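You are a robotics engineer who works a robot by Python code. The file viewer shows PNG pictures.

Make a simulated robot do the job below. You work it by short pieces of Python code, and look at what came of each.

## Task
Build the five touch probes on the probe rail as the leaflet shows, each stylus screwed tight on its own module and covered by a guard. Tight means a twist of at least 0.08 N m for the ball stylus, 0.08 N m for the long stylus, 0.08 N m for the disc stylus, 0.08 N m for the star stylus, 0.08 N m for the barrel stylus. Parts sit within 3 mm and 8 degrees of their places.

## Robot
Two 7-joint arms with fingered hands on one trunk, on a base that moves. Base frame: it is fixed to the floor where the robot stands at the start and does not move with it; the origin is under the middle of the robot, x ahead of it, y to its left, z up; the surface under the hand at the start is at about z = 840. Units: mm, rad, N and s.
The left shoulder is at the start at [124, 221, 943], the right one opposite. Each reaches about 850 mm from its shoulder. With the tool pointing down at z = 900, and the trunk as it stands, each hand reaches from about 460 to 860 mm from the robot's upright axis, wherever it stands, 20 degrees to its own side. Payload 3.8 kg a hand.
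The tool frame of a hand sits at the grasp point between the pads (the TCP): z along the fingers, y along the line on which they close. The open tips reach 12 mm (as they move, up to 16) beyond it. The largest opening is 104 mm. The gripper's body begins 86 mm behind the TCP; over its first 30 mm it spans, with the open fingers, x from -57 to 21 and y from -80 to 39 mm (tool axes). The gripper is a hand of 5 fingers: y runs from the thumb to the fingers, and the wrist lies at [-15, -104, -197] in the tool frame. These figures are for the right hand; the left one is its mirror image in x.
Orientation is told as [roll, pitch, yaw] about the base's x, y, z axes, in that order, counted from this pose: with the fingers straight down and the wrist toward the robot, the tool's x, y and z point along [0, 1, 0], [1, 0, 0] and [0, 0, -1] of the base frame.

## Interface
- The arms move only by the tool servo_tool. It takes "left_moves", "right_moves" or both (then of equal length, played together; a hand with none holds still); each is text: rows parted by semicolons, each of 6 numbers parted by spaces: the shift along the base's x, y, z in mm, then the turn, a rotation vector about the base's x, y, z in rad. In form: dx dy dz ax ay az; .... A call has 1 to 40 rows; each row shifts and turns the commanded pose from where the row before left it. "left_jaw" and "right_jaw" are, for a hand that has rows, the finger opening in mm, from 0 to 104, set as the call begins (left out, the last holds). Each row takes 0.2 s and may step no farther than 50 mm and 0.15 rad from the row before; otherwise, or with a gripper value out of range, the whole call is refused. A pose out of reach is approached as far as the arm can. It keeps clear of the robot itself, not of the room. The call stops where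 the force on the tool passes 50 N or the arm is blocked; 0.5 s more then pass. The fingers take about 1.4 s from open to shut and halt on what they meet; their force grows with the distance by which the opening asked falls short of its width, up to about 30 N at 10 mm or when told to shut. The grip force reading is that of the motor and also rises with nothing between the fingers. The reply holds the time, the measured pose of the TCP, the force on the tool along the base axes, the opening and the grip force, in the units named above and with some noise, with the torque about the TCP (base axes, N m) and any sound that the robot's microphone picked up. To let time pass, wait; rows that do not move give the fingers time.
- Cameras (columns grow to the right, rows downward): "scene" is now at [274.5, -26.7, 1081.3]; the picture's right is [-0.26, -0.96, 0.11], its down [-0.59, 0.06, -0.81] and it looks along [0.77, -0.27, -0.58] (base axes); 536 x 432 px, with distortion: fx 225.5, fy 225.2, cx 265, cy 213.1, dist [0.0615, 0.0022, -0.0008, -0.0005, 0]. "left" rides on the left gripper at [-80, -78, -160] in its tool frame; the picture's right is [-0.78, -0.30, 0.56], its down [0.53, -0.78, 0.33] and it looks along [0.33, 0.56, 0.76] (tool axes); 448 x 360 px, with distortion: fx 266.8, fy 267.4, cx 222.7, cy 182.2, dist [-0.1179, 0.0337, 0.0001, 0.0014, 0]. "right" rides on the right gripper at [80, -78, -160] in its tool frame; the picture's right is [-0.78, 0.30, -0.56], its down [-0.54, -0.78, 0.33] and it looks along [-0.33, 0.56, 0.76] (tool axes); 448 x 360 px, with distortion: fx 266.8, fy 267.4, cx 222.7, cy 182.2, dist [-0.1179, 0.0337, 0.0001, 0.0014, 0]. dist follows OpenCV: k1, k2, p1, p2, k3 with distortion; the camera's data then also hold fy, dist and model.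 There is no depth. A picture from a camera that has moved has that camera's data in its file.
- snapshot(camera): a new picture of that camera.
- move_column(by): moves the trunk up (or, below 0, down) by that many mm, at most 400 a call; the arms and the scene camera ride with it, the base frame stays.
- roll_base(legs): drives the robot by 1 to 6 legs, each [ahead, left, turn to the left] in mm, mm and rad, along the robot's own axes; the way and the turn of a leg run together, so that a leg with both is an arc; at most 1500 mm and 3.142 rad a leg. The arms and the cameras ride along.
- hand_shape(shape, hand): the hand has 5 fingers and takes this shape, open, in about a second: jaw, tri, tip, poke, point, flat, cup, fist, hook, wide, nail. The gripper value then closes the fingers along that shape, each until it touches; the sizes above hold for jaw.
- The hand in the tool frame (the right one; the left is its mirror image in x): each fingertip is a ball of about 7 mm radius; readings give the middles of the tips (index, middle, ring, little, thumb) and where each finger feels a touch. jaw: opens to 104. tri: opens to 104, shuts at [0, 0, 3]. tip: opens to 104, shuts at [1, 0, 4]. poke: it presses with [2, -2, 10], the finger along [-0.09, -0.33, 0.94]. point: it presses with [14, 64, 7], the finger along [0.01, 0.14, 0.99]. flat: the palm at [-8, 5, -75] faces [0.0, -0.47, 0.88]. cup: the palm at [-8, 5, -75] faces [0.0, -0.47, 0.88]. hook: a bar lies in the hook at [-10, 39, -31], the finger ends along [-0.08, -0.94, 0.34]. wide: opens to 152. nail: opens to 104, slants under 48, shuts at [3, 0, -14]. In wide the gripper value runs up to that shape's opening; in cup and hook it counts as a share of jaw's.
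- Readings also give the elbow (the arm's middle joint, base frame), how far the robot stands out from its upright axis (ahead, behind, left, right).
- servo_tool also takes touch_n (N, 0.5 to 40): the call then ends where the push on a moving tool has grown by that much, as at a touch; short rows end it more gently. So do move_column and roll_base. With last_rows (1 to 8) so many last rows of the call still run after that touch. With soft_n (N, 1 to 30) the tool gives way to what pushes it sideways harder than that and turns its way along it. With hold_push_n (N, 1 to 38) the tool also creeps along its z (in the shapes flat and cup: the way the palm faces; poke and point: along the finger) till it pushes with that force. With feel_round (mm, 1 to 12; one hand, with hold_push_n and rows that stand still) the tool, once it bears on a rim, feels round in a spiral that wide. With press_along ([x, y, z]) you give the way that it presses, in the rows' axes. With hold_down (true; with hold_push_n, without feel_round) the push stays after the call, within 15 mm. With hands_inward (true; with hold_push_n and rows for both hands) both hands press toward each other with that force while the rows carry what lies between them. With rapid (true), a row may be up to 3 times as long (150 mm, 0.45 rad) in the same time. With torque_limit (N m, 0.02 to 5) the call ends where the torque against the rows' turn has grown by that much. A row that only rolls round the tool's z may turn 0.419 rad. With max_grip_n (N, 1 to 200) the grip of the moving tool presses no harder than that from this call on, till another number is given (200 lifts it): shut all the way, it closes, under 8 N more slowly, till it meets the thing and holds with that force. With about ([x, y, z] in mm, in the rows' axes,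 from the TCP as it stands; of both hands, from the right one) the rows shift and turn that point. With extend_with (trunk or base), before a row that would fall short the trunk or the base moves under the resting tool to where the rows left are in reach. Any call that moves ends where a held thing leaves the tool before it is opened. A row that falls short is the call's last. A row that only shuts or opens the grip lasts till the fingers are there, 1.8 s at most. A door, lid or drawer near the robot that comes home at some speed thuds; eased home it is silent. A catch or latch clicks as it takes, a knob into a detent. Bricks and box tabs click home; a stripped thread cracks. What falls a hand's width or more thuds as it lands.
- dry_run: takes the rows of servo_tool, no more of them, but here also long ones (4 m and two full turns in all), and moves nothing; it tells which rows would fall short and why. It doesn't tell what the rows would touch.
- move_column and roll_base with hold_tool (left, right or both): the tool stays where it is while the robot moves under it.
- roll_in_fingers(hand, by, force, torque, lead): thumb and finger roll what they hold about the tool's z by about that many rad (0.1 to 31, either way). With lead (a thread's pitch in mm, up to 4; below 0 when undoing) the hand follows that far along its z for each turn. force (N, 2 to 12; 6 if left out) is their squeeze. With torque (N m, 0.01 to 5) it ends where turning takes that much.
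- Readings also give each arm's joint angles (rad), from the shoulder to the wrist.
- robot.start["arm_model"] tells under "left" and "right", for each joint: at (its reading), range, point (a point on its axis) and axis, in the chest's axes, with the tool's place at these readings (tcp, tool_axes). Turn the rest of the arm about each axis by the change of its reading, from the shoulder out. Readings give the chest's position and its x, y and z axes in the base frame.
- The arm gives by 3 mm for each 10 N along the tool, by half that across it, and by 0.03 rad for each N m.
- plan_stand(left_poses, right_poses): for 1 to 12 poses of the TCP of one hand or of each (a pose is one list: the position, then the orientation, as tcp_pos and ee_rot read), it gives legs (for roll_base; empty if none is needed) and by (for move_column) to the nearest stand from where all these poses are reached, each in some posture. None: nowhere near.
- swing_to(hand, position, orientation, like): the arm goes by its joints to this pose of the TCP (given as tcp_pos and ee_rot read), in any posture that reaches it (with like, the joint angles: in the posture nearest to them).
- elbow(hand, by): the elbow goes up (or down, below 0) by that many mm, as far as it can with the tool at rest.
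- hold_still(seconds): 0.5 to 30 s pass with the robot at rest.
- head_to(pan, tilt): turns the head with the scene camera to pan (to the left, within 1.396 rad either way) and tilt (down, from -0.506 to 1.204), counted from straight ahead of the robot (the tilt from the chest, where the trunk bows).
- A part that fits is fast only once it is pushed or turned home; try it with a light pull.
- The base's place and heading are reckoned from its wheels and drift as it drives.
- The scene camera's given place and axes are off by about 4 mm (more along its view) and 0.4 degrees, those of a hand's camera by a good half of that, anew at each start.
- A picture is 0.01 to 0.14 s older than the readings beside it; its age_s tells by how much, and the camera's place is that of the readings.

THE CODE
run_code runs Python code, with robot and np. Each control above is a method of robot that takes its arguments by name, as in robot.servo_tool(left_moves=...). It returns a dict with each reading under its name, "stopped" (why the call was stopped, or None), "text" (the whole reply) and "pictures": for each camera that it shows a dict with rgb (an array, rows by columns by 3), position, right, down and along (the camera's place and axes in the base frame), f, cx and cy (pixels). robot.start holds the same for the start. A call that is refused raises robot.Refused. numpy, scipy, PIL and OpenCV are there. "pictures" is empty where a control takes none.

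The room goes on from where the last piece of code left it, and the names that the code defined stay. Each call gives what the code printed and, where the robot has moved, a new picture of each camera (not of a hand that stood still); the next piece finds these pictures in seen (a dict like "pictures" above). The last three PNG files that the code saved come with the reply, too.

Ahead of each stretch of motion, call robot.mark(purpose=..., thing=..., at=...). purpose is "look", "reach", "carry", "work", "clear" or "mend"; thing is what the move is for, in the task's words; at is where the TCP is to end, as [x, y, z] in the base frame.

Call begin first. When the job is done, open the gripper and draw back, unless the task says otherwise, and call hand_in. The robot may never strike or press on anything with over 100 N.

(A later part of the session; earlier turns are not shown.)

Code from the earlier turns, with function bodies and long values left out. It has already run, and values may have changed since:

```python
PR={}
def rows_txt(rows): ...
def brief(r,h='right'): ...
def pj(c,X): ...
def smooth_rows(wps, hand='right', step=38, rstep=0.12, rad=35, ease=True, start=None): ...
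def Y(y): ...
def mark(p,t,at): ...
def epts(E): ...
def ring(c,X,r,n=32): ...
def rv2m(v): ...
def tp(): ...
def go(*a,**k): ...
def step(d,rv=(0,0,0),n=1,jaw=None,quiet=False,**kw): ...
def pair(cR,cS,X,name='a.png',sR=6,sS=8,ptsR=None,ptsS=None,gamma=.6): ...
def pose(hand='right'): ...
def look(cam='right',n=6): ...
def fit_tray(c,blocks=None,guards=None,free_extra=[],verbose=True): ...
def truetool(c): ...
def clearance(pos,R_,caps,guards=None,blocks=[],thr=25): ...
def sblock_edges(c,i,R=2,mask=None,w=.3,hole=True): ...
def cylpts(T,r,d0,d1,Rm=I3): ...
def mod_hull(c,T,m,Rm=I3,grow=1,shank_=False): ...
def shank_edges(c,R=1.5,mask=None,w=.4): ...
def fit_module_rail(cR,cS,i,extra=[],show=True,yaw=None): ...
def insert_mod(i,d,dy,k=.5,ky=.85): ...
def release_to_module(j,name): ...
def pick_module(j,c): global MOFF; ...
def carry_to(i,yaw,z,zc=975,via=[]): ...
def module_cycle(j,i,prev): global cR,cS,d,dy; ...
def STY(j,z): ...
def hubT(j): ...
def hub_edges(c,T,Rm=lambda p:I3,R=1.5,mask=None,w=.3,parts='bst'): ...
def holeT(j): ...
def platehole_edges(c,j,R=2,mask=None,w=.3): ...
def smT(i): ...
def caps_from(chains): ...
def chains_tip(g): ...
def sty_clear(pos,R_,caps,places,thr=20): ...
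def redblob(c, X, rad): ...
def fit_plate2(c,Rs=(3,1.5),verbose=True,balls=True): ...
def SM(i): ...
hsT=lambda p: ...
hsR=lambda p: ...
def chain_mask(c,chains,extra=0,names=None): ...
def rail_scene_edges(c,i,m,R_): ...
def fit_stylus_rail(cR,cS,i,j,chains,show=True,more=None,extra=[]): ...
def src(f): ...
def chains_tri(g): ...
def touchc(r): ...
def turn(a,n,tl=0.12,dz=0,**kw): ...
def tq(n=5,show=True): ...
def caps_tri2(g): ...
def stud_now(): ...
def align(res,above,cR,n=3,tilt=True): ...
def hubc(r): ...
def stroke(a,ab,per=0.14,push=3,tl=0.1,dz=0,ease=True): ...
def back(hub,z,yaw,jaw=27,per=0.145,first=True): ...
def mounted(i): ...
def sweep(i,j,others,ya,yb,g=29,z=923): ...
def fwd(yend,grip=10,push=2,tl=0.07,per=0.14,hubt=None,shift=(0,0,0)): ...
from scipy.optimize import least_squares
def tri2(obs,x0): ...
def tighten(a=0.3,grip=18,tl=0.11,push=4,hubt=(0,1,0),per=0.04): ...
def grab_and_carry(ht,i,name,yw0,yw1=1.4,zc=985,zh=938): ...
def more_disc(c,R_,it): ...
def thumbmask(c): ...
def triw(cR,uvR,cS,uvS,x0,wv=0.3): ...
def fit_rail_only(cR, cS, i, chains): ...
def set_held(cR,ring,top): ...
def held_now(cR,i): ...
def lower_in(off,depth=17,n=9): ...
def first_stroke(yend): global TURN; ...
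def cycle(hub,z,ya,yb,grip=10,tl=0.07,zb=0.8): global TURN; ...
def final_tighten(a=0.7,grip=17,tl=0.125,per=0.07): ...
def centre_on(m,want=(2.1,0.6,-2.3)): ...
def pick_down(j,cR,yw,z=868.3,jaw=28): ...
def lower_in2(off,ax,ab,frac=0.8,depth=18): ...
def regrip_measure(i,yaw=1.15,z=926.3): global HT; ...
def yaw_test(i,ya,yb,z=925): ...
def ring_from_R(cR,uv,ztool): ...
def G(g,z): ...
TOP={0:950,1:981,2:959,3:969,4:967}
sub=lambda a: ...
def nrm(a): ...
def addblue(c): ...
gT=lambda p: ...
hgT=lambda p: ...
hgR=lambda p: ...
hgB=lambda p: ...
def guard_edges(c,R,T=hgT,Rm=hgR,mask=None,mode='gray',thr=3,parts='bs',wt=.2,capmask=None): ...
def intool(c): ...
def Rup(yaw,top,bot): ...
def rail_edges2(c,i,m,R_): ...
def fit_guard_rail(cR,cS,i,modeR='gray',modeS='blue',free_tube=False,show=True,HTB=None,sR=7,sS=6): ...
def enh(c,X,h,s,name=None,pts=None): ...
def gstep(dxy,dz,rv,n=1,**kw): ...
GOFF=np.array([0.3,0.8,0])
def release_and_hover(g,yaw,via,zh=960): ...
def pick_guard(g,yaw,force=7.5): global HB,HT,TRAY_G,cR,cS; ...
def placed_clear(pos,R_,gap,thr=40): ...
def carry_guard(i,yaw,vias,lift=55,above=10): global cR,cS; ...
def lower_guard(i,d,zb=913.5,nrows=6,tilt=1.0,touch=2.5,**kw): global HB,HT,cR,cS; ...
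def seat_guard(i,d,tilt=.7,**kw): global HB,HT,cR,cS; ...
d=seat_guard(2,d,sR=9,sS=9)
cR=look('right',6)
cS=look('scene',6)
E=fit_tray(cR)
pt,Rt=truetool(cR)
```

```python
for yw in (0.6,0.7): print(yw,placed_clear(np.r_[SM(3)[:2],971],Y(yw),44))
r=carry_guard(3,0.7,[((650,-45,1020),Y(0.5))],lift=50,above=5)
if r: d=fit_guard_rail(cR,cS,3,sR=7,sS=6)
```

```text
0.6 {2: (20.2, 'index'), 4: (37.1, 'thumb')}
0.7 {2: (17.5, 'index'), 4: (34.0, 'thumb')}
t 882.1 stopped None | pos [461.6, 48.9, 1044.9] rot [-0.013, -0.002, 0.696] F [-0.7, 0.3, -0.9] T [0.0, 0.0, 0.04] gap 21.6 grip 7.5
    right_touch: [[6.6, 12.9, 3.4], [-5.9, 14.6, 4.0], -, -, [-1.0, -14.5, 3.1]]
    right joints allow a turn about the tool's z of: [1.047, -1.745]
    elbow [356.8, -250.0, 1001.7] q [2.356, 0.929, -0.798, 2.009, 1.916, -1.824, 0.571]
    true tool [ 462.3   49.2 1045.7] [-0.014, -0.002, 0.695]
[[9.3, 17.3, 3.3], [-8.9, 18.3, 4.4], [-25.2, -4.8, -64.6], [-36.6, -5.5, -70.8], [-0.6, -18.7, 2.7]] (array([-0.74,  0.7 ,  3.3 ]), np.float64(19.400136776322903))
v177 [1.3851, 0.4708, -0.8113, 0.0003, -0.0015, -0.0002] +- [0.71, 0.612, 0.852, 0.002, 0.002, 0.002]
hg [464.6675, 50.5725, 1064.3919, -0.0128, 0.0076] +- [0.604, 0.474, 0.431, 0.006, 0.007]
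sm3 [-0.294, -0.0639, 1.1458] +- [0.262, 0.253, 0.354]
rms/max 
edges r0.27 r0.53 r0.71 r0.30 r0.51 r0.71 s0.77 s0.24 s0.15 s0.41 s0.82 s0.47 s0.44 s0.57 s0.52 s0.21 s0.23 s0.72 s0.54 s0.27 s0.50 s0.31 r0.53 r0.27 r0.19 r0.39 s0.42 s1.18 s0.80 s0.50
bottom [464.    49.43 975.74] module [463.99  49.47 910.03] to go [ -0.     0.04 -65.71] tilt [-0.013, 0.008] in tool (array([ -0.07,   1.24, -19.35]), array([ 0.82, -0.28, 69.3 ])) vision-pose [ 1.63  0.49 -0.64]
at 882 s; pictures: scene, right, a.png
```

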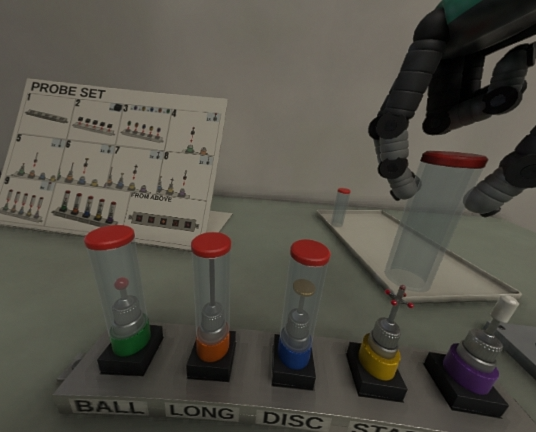

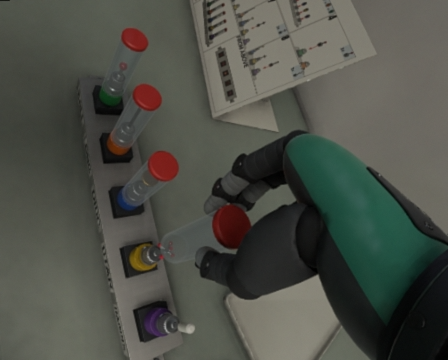

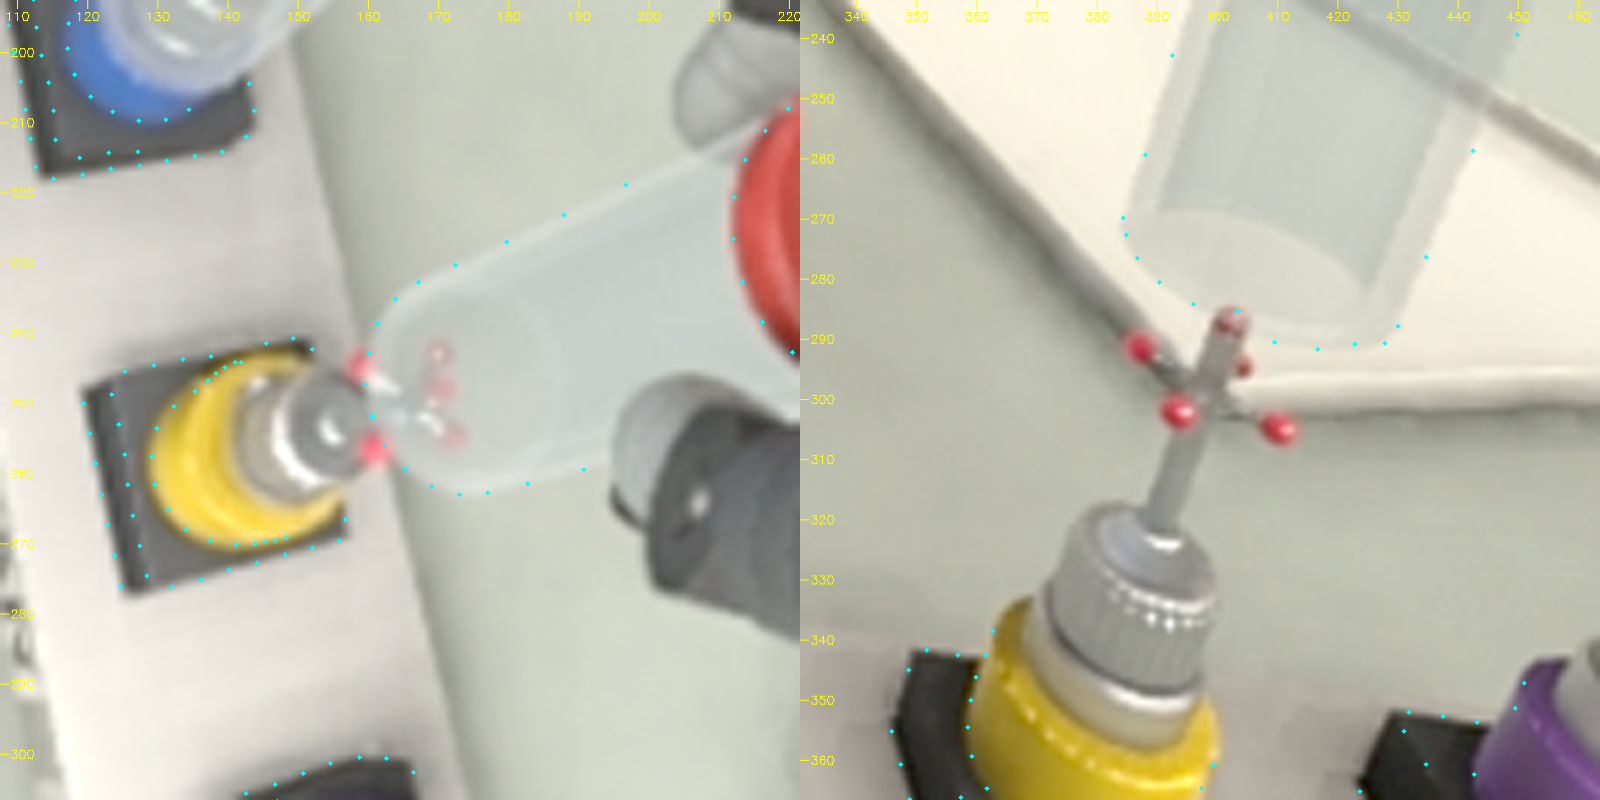

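```python
P=[]
for a,b in [((159,244.3),(393.8,302.2)),((160.8,256.6),(410.1,305.0)),((172.3,254.8),(404.0,294.5)),((170.2,243.2),(387.2,291.6)),((170.6,248.0),(402.3,287.2))]:
    s=least_squares(lambda X:np.r_[pj(cR,X)[0]-a,pj(cS,X)[0]-b],SM(3)+[0,0,45]); P.append(s.x); print(s.x,s.fun)
P=np.array(P); C=P[:4].mean(0); print(C,np.linalg.norm(P[:4,:2]-C[:2],axis=1),hgB(PR))
```

```text
[459.29  56.94 956.05] [-0.13  0.15 -0.08 -0.1 ]
[456.53  45.7  955.65] [ 0.01 -0.02  0.01  0.01]
[467.69  42.11 955.43] [-0.4   0.49 -0.26 -0.34]
[471.37  53.47 954.88] [ 0.05 -0.06  0.03  0.04]
[464.13  49.49 965.95] [-0.21  0.26 -0.14 -0.18]
[463.72  49.56 955.5 ] [8.61 8.16 8.43 8.6 ] [464.    49.43 975.74]
at 882 s; pictures: none, as the robot has not moved
```

```python
dd=np.r_[C[:2]*.5+SM(3)[:2]*.5-hgB(PR)[:2],0]
d=lower_guard(3,dd,960.5,3,tilt=.6,touch=2,sR=12,sS=9)
Xd=C
pair(cR,cS,Xd,name='b.png',sR=14,sS=12,ptsR=[ring(cR,Xd,8.5),ring(cR,hgB(PR),11.4)],ptsS=[ring(cS,Xd,8.5),ring(cS,hgB(PR),11.4)])
```

```text
t 883.2 stopped None | pos [462.2, 50.5, 1029.4] rot [-0.004, -0.008, 0.696] F [0.6, -0.3, -0.2] T [0.02, 0.02, -0.01] gap 21.6 grip 7.3
    right_touch: [[8.5, 13.1, 4.1], [-6.9, 14.3, 3.9], -, -, [-1.9, -14.0, 3.1]]
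    right joints allow a turn about the tool's z of: [1.047, -1.745]
    true tool [ 462.7   49.7 1030. ] [-0.006, -0.007, 0.696]
[[9.3, 17.3, 3.3], [-8.9, 18.3, 4.4], [-25.2, -4.8, -64.6], [-36.6, -5.5, -70.8], [-0.6, -18.7, 2.7]] (array([-0.74,  0.7 ,  3.3 ]), np.float64(19.400136776322903))
v179 [1.3499, -0.3434, -0.5736, -0.0002, -0.0012, -0.0002] +- [0.675, 0.601, 0.795, 0.002, 0.002, 0.002]
hg [464.9917, 49.93, 1049.0509, -0.0027, 0.0107] +- [0.564, 0.462, 0.452, 0.006, 0.007]
sm3 [-0.3008, -0.0495, 1.1651] +- [0.262, 0.249, 0.354]
rms/max 
edges r0.15 r0.54 r0.75 r0.31 r0.32 r0.63 s0.87 s0.24 s0.18 s0.41 s0.83 s0.44 s0.28 s0.70 s0.52 s0.20 s0.31 s0.72 s0.54 s0.25 s0.64 s0.19 r0.49 r0.37 r0.65 r0.38 s0.35 s1.50 s1.00 s0.49
bottom [464.04  49.69 960.4 ] module [463.99  49.49 910.05] to go [ -0.05  -0.2  -50.35] tilt [-0.003, 0.011] in tool (array([ -0.1 ,   1.13, -19.44]), array([ 0.94, -0.47, 69.2 ])) vision-pose [ 1.53 -0.4  -0.44]
at 883 s; pictures: scene, right, a.png, b.png
```

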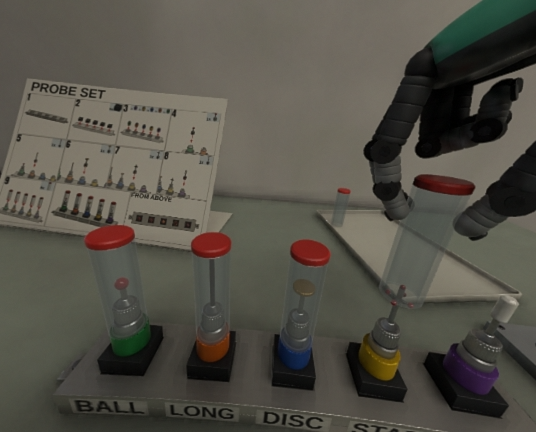

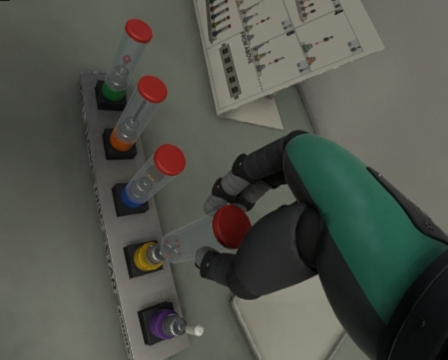

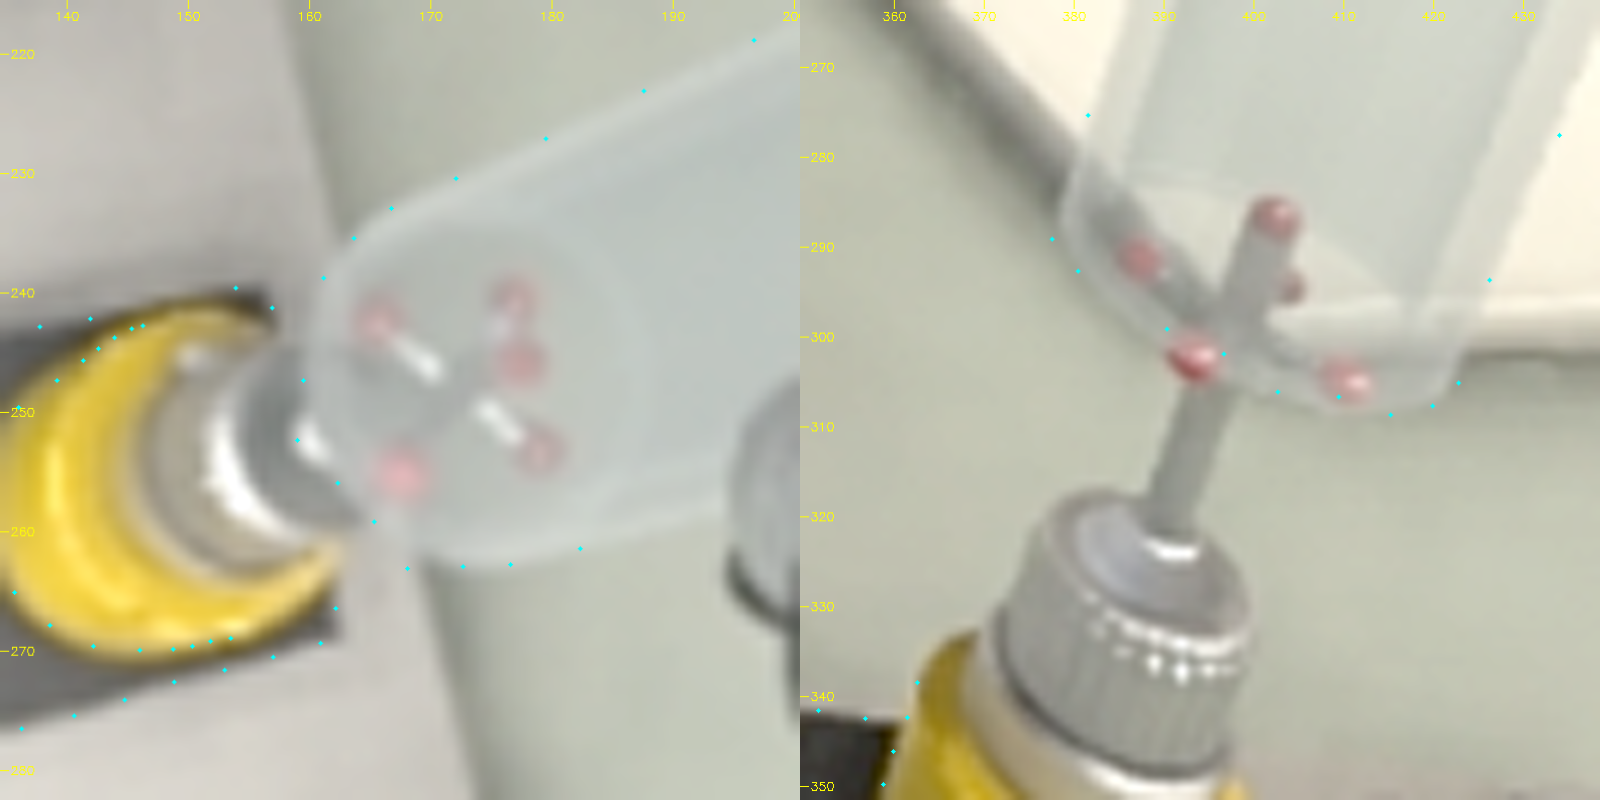

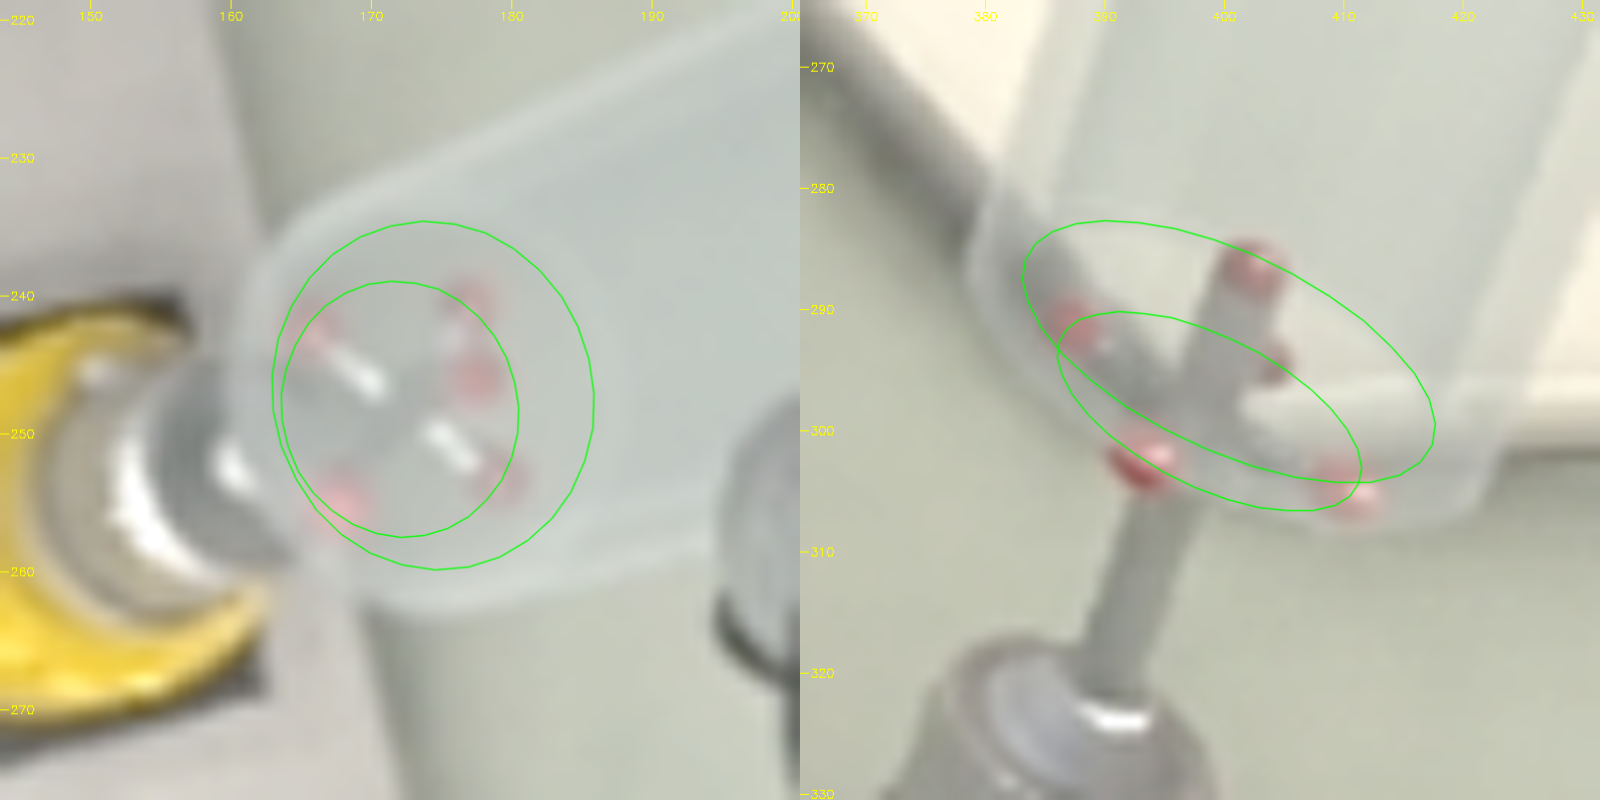

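```python
HT,HB=intool(cR)
rows=[np.r_[-.1,-.15,-2,0,0,0]]+[np.r_[0,0,-2,0,0,0]]*3
p_,R_=pose(); B=R_@HB; rv=np.r_[0.002,-0.008,0]; sh=B-rv2m(rv)@B
rows+=[np.r_[sh[:2]/8,-39/8,rv/8]]*8
r=robot.servo_tool(right_moves=rows_txt(rows),touch_n=2); brief(r); tp()
cR=look('right',8); cS=look('scene',8)
d=fit_guard_rail(cR,cS,3,sR=9,sS=7)
```

```text
t 886.1 stopped None | pos [461.4, 49.5, 983.9] rot [-0.012, -0.012, 0.694] F [0.2, -0.1, 0.0] T [-0.02, 0.01, -0.03] gap 21.0 grip 7.2
    right_touch: [[6.2, 12.6, 4.5], [-6.3, 13.9, 4.1], -, -, [-1.1, -13.7, 3.2]]
    right joints allow a turn about the tool's z of: [1.222, -2.094]
    true tool [461.7  49.  983.7] [-0.013, -0.012, 0.694]
v181 [1.165, 0.2264, -0.2132, -0.0006, -0.0005, 0.0002] +- [0.585, 0.557, 0.694, 0.002, 0.002, 0.002]
hg [462.8601, 49.2068, 1003.3604, 0.0061, -0.0104] +- [0.481, 0.415, 0.464, 0.006, 0.006]
sm3 [-0.3153, -0.1288, 1.16] +- [0.259, 0.246, 0.352]
rms/max 
edges r0.18 r0.43 r0.72 r0.22 r0.18 r0.85 s0.65 s0.27 s0.15 s0.34 s0.67 s0.77 s0.42 s0.57 s0.59 s0.25 s0.32 s0.77 s0.50 s0.23 s0.60 s0.44 r0.27 r0.19 r0.52 r0.31 s0.49 s0.75 s0.58 s0.66
bottom [463.78  49.75 914.71] module [463.97  49.41 910.04] to go [ 0.19 -0.34 -4.67] tilt [0.006, -0.01] in tool (array([ -0.2 ,   0.19, -19.81]), array([ 0.82,  0.19, 68.85])) vision-pose [ 1.25  0.15 -0.15]
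at 886 s; pictures: scene, right, a.png
```

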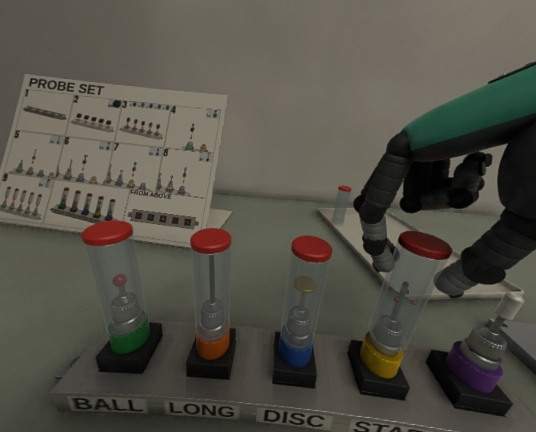

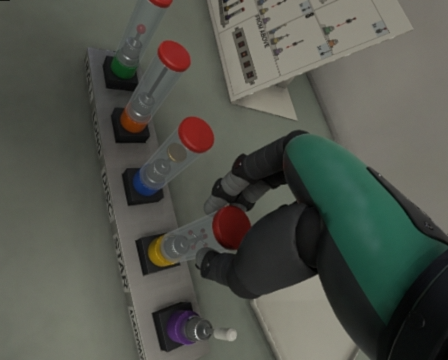

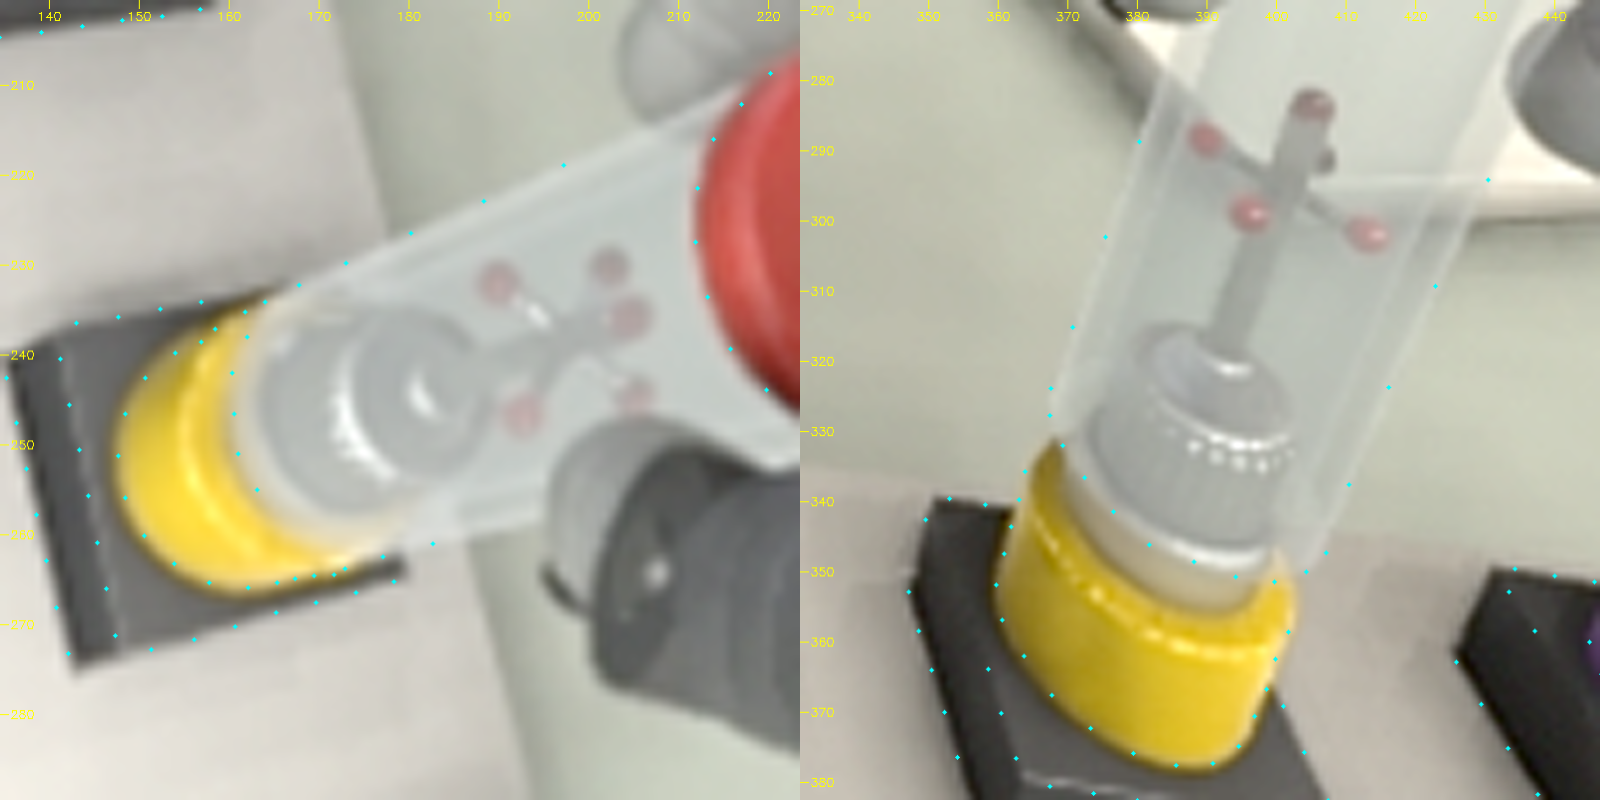

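```python
d=seat_guard(3,d,sR=9,sS=7)
p_,R_=pose()
for yw in (0.,0.15,0.3):
    tgt=G('g4',955)-Y(yw)@GOFF
    rows=smooth_rows([(p_+[0,0,62],R_),((570,10,1030),Y(0.55)),((740,-60,985),Y(yw+.05)),(tgt+[-8,0,14],Y(yw)),(tgt,Y(yw)),(tgt-[0,0,38],Y(yw)),(tgt-[0,0,10],Y(yw)),((700,-70,990),Y(0.3))],step=40,rad=25,rstep=.12,ease=True)
    print(yw,len(rows),robot.dry_run(right_moves=rows_txt(rows[:40]))['text'][:400])
```

```text
t 888.3 stopped stopped in row 8 (right hand): the force on the tool changed by as much as was asked; the commanded pose now lies on the row's line, as far along as the tool got | pos [462.5, 49.7, 971.5] rot [-0.012, -0.012, 0.694] F [-1.2, 1.1, -0.4] T [0.02, -0.01, -0.03] gap 21.0 grip 7.9
    right_touch: [[6.8, 11.6, 4.1], [-5.6, 13.5, 3.8], -, -, [-1.0, -14.9, 3.2]]
    right joints allow a turn about the tool's z of: [1.222, -2.269]
    stopped in row 8 (right hand): the force on the tool changed by as much as was asked; the commanded pose now lies on the row's line, as far along as the tool got
    true tool [463.   49.6 971.8] [-0.013, -0.012, 0.694]
v183 [0.9762, -0.4213, -0.2096, -0.0005, -0.0005, 0.0] +- [0.566, 0.546, 0.681, 0.002, 0.002, 0.002]
hg [464.4553, 49.215, 991.218, 0.0035, 0.0086] +- [0.496, 0.411, 0.505, 0.006, 0.006]
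sm3 [-0.3677, -0.1074, 1.163] +- [0.265, 0.26, 0.353]
rms/max 
edges r0.17 r0.52 r0.80 r0.29 r0.42 r0.87 s0.71 s0.25 s0.17 s0.45 s0.73 s0.65 s0.35 s0.63 s0.60 s0.21 s0.26 s0.71 s0.55 s0.25 s0.44 s0.30 r0.30 r0.29 r0.65 r0.46 s0.61 s0.71 s0.59 s0.80
bottom [463.69  49.52 902.56] module [463.92  49.43 910.04] to go [ 0.22 -0.09  7.48] tilt [0.003, 0.009] in tool (array([ -0.39,   0.58, -19.55]), array([ 1.54, -0.84, 69.08])) vision-pose [ 1.05 -0.49 -0.15]
0.0 17 every row is in reach
right fingertips at the last pose, as now bent (base frame): [[713.0, -57.0, 985.0], [719.0, -73.0, 985.0], [703.0, -95.0, 1054.0], [706.0, -107.0, 1060.0], [682.0, -77.0, 986.0]]
0.15 17 every row is in reach
right fingertips at the last pose, as now bent (base frame): [[713.0, -57.0, 985.0], [720.0, -74.0, 985.0], [704.0, -95.0, 1054.0], [706.0, -107.0, 1060.0], [682.0, -77.0, 986.0]]
0.3 17 every row is in reach
right fingertips at the last pose, as now bent (base frame): [[713.0, -57.0, 985.0], [720.0, -73.0, 985.0], [704.0, -95.0, 1054.0], [706.0, -107.0, 1060.0], [682.0, -77.0, 986.0]]
at 888 s; pictures: scene, right, a.png
```

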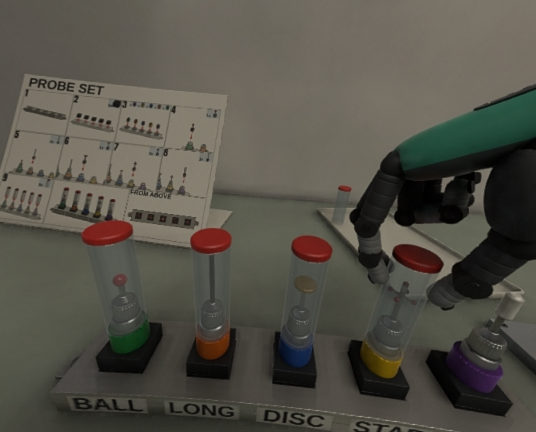

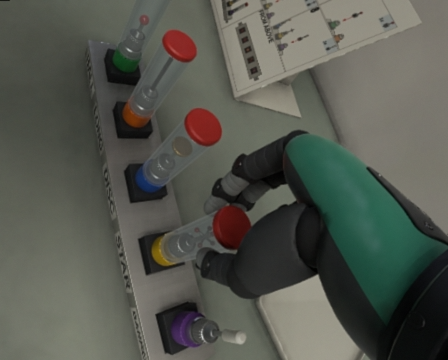

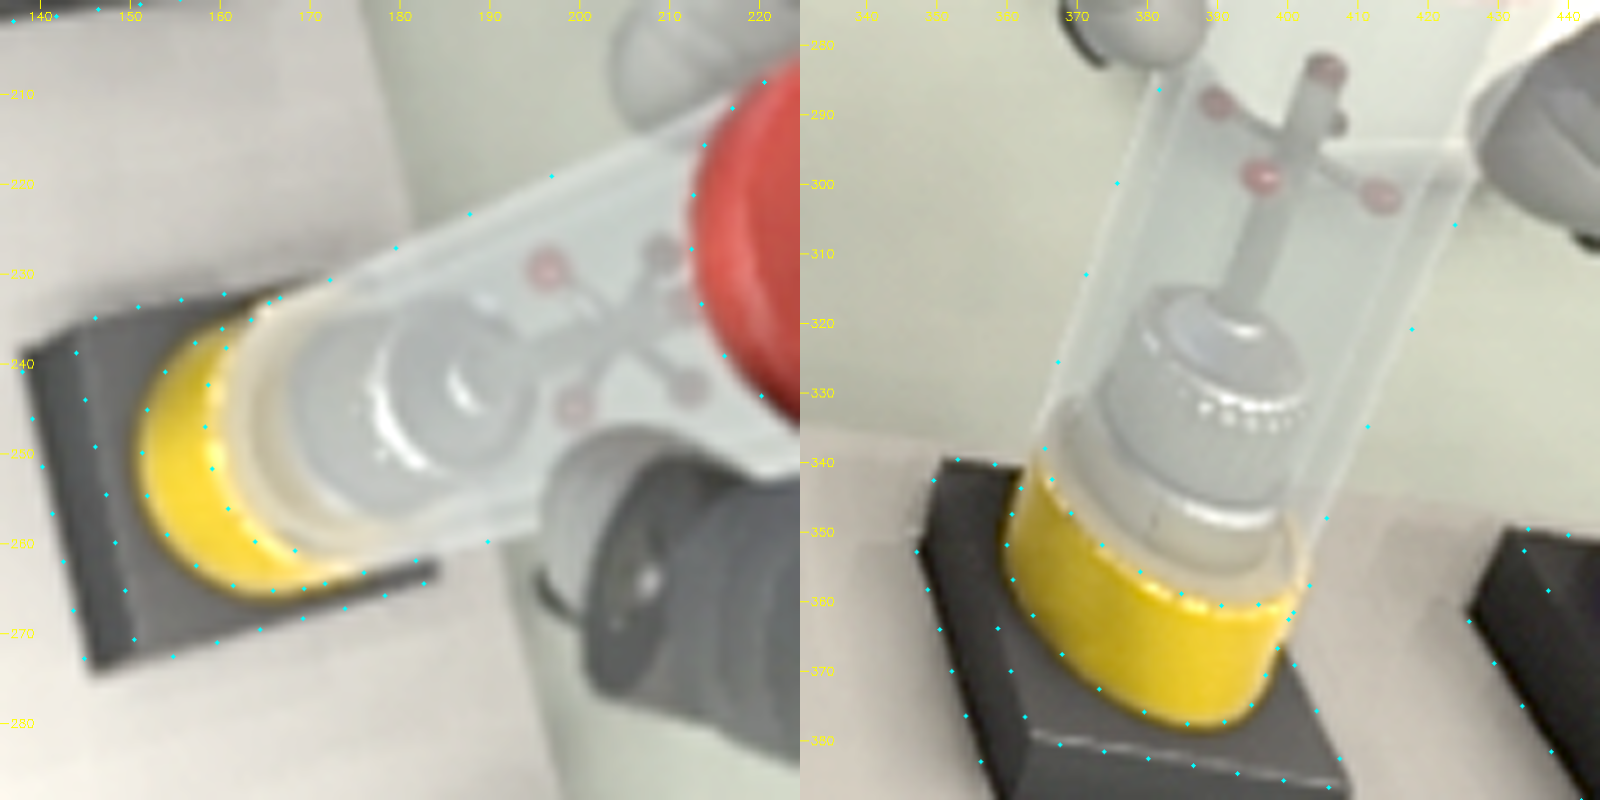

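```python
PLACED=[0,1,2,3]
p_,R_=pose()
mark('clear','guard',p_+[0,0,45])
r=step([0,0,0],n=1,jaw=44,quiet=True)
yw=0.03; tgt=G('g4',956)-Y(yw)@GOFF
mark('reach','guard',G('g4',917))
r=go([(p_+[0,0,62],R_),((570,10,1030),Y(0.5)),((740,-58,992),Y(yw+.08)),(tgt+[-10,2,15],Y(yw)),(tgt,Y(yw))],step=40,rad=25)
cR=look('right',6); cS=look('scene',6)
E=fit_tray(cR)
pt,Rt=truetool(cR); print('true',pt,'guard in tool',(G('g4',917)-pt)@Rt)
pair(cR,cS,G('g4',920),name='a.png',sR=4,sS=8,ptsR=epts(E))
```

```text
t 890.0 stopped None | pos [462.6, 49.7, 971.5] rot [-0.012, -0.012, 0.694] F [0.3, -0.3, -0.6] T [-0.02, 0.0, 0.02] gap 41.8 grip 0.1
    right_mean force: [0.0, -0.03, 0.03]
    right joints allow a turn about the tool's z of: [1.222, -2.269]
t 893.2 stopped None | pos [817.7, -82.0, 956.3] rot [-0.005, 0.007, 0.038] F [0.0, -0.3, -0.2] T [0.01, 0.0, 0.01] gap 41.9 grip 0.1
    right joints allow a turn about the tool's z of: [1.047, -0.524]
    elbow [431.2, -157.1, 993.5] q [2.274, 0.564, -1.18, 0.881, 1.225, -1.484, 0.234]
    true tool [817.7 -82.  956.3] [-0.005, 0.006, 0.037]
v185 [-0.5602, -0.3419, 0.0389, -0.0002, 0.0003, -0.0002] +- [0.648, 0.63, 1.019, 0.002, 0.002, 0.002]
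rms/max 
edges r0.20
true [817.08 -82.39 956.33] guard in tool [ 1.83  2.72 39.31]
at 893 s; pictures: scene, right, a.png
```

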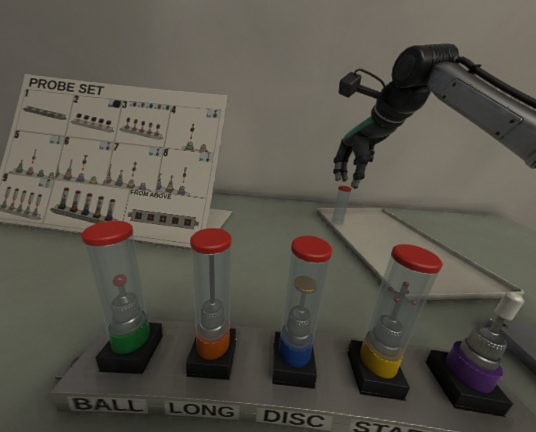

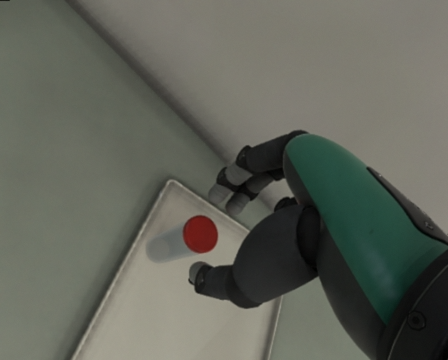

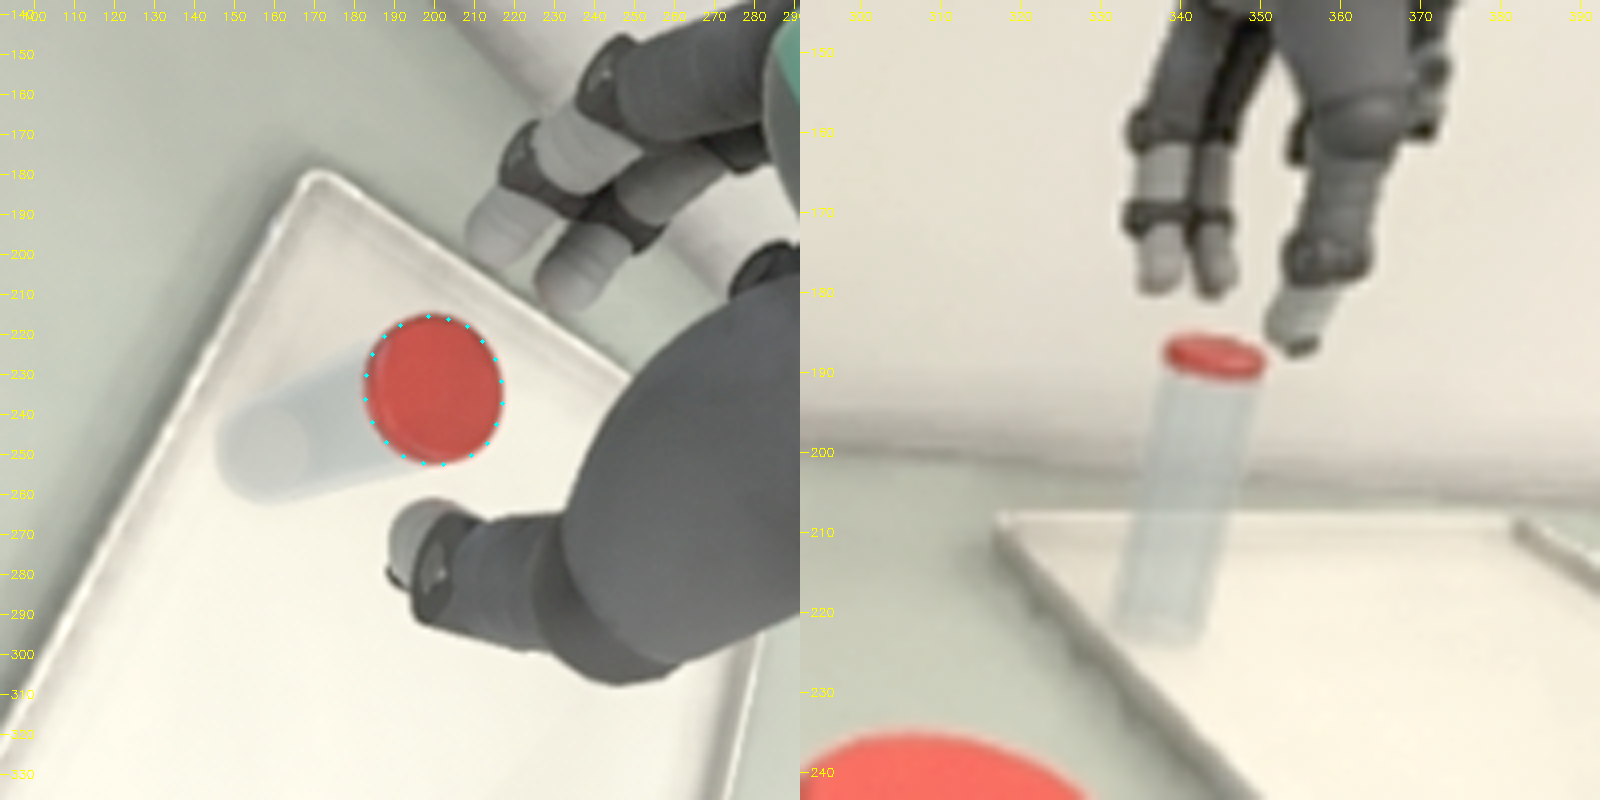

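```python
pick_guard('g4',0.03)
for yw in (0.5,0.6,0.7):
    print(yw,placed_clear(np.r_[SM(4)[:2],971],Y(yw),44))
    Rn=Rup(yw,HT,HB); tgt=np.r_[SM(4)[:2],TOP[4]+5]-Rn@HB; p_,R_=pose()
    rows=smooth_rows([(p_+[0,0,28],R_),((680,-70,1000),Y(0.3)),(tgt+[60,-12,3],Rn),(tgt,Rn),(tgt-[0,0,70],Rn)],step=40,rad=25,rstep=.12,ease=True)
    print(yw,len(rows),robot.dry_run(right_moves=rows_txt(rows[:40]))['text'][:200])
```

```text
t 894.4 stopped None | pos [818.5, -81.3, 915.8] rot [0.002, 0.004, 0.029] F [0.8, -0.8, -0.4] T [-0.02, 0.02, 0.01] gap 41.9 grip 0.1
    right joints allow a turn about the tool's z of: [1.222, -0.698]
    elbow [431.2, -178.0, 966.2] q [2.182, 0.627, -1.173, 1.004, 1.208, -1.433, 0.302]
    true tool [818.9 -80.4 916.1] [0.002, 0.004, 0.029]
v186 [0.0881, -0.1816, 0.2077, -0.0001, -0.0001, -0.0] +- [0.652, 0.648, 0.964, 0.002, 0.002, 0.002]
rms/max 
edges r0.27
true [818.95 -80.65 916.33] guard in tool [-0.05  0.55 -0.67]
t 895.7 stopped None | pos [818.5, -81.1, 915.9] rot [0.002, 0.004, 0.029] F [-1.4, 0.9, 0.0] T [-0.04, 0.0, 0.01] gap 22.1 grip 5.2
    right_mean force: [0.11, -0.13, 0.29]
    right_touch: [[6.7, 11.8, 3.6], [-8.3, 13.6, 3.9], -, -, [-0.2, -15.0, 3.3]]
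    right joints allow a turn about the tool's z of: [1.222, -0.698]
    true tool [818.9 -80.2 916.2] [0.002, 0.004, 0.029]
[[8.8, 18.0, 3.5], [-9.3, 17.7, 4.9], [-24.7, -6.8, -55.8], [-36.1, -7.3, -62.8], [-0.2, -20.2, 3.4]] (array([ 0.05, -0.1 ,  3.3 ]), np.float64(20.10342544653522))
v187 [0.0844, -0.0333, 0.0459, 0.0, -0.0001, 0.0] +- [0.915, 0.861, 0.907, 0.002, 0.002, 0.002]
v188 [-0.0215, 0.0007, 0.0011, -0.0, 0.0001, -0.0] +- [0.686, 0.663, 0.66, 0.002, 0.002, 0.002]
hg [819.1441, -80.4027, 935.7068, -0.0145, 0.0161] +- [1.219, 1.045, 1.159, 0.007, 0.008]
rms/max 
edges r0.25 r0.24 r0.25 r0.49 s0.12 s0.08 s0.72 s0.83
top in tool [ -0.09   0.11 -19.45] bottom in tool [-1.53 -1.02 69.19]
0.5 {3: (23.0, 'index')}
0.5 14 every row is in reach
right fingertips at the last pose, as now bent (base frame): [[463.0, -6.0, 968.0], [472.0, -22.0, 967.0], [457.0, -49.0, 1027.0], [461.0, -59.0, 1033.0], [434.0, -32.0, 968.0]]
0.6 {3: (19.9, 'index')}
0.6 14 every row is in reach
right fingertips at the last pose, as now bent (base frame): [[461.0, -5.0, 968.0], [471.0, -20.0, 967.0], [460.0, -48.0, 1027.0], [465.0, -58.0, 1033.0], [435.0, -34.0, 968.0]]
0.7 {3: (17.1, 'index')}
0.7 14 every row is in reach
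right fingertips at the last pose, as now bent (base frame): [[459.0, -4.0, 968.0], [471.0, -18.0, 967.0], [462.0, -47.0, 1027.0], [468.0, -57.0, 1033.0], [436.0, -35.0, 968.0]]
at 896 s; pictures: scene, right, a.png
```

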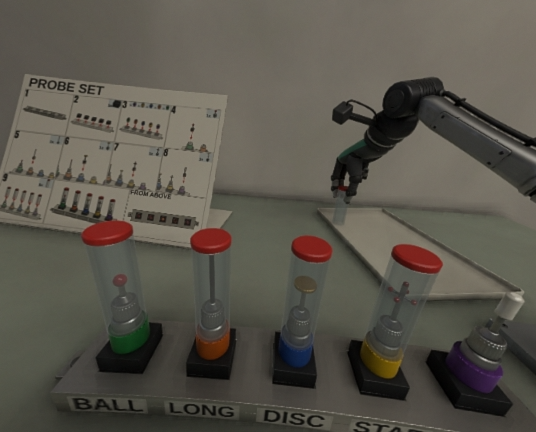

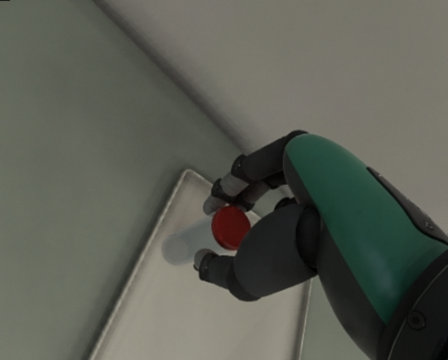

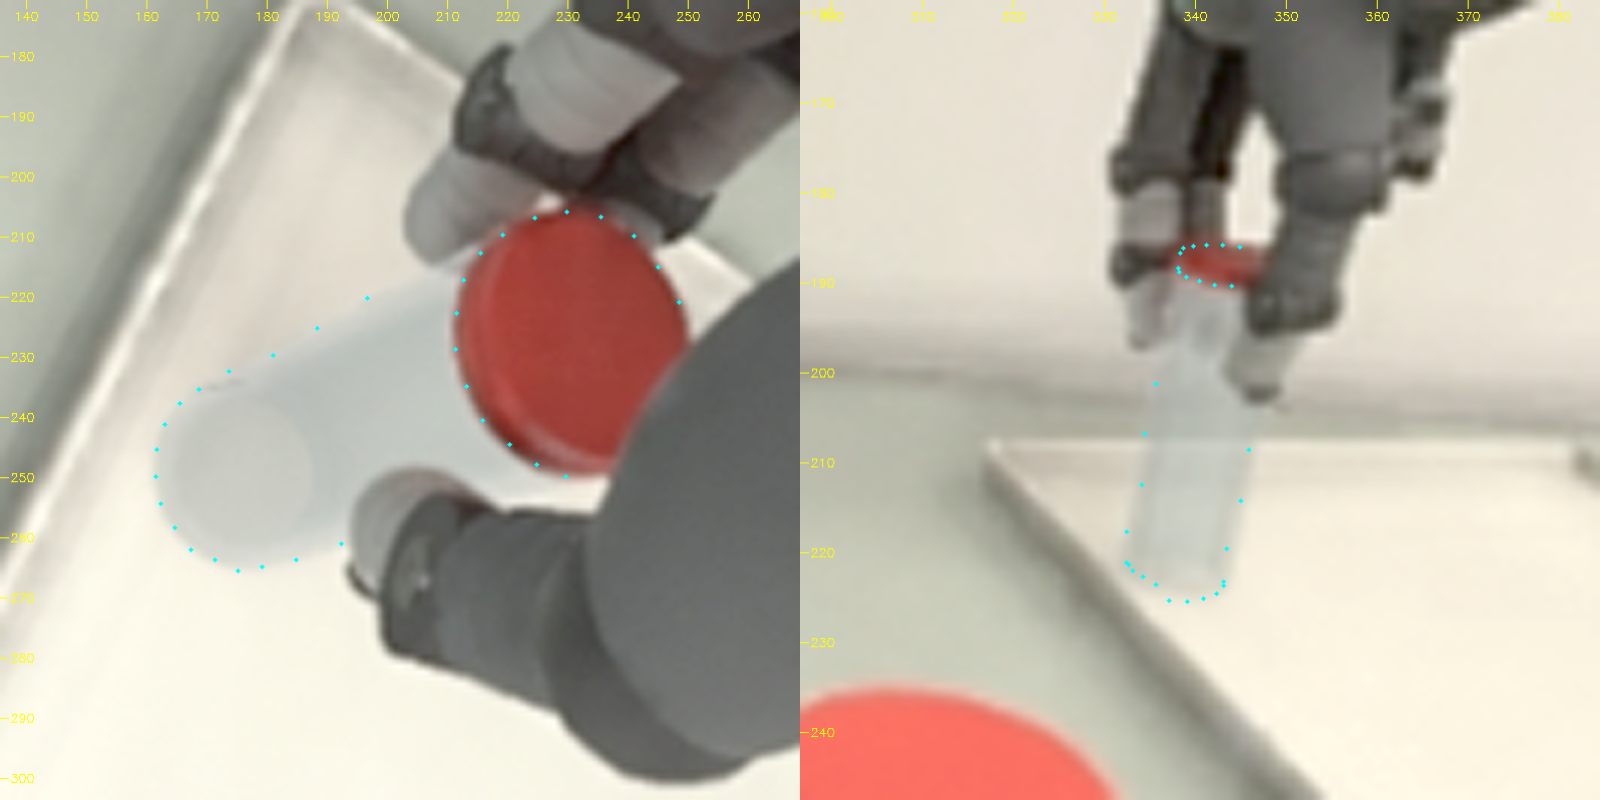

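```python
Rn=Rup(0.6,HT,HB); tgt=np.r_[SM(4)[:2],TOP[4]+7]-Rn@HB-np.array([1.3,-0.3,-0.5]); p_,R_=pose()
mark('carry','guard',np.r_[tgt[:2],971.5])
r=go([(p_+[0,0,32],R_),((680,-70,1005),Y(0.3)),(tgt+[60,-12,4],Rn),(tgt,Rn)],step=40,rad=25)
print(r['right_fingertips'],hubc(r))
cR=look('right',8); cS=look('scene',8)
d=fit_guard_rail(cR,cS,4,sR=7,sS=6)
```

```text
t 898.7 stopped None | pos [451.3, -22.9, 1043.8] rot [0.016, -0.017, 0.601] F [-0.2, -0.5, 0.1] T [0.0, -0.01, 0.02] gap 22.4 grip 4.9
    right_touch: [[5.4, 12.3, 3.0], [-8.1, 12.3, 3.9], -, -, [-1.1, -14.2, 3.3]]
    right joints allow a turn about the tool's z of: [0.873, -1.571]
    elbow [298.8, -290.1, 982.1] q [2.374, 1.18, -0.78, 2.025, 2.007, -1.836, 0.482]
    true tool [ 451.   -22.7 1044.3] [0.016, -0.018, 0.6]
[[10.2, 15.8, 3.0], [-9.3, 17.7, 4.9], [-24.4, -3.5, -64.5], [-36.0, -5.5, -70.1], [1.5, -19.8, 2.7]] (array([-1.21, -0.27,  3.3 ]), np.float64(19.712065991850853))
v189 [0.6388, -0.2686, -0.3984, 0.0004, -0.0012, -0.0005] +- [0.709, 0.654, 0.983, 0.002, 0.002, 0.002]
hg [452.7493, -24.2751, 1063.628, 0.0471, 0.0106] +- [0.67, 0.53, 0.577, 0.007, 0.008]
sm4 [0.0602, -0.0003, 1.2775] +- [0.246, 0.287, 0.346]
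rms/max 
edges r0.79 r0.11 r0.29 r0.60 r0.77 r0.09 r0.31 r0.29 r0.11 r0.18 r0.43 s0.74 s0.51 s0.23 s0.60 s0.77 s0.09 s0.28 s0.87 s0.63 s0.16 s0.35 s0.32 r0.46 r0.30 r0.38 r0.41 s0.69 s0.63
bottom [451.81 -20.1  975.07] module [450.46 -23.2  910.16] to go [ -1.35  -3.1  -64.91] tilt [0.047, 0.011] in tool (array([ -1.32,   0.38, -19.62]), array([ 1.3 ,  0.26, 69.  ])) vision-pose [ 0.83 -0.27 -0.27]
at 899 s; pictures: scene, right, a.png
```

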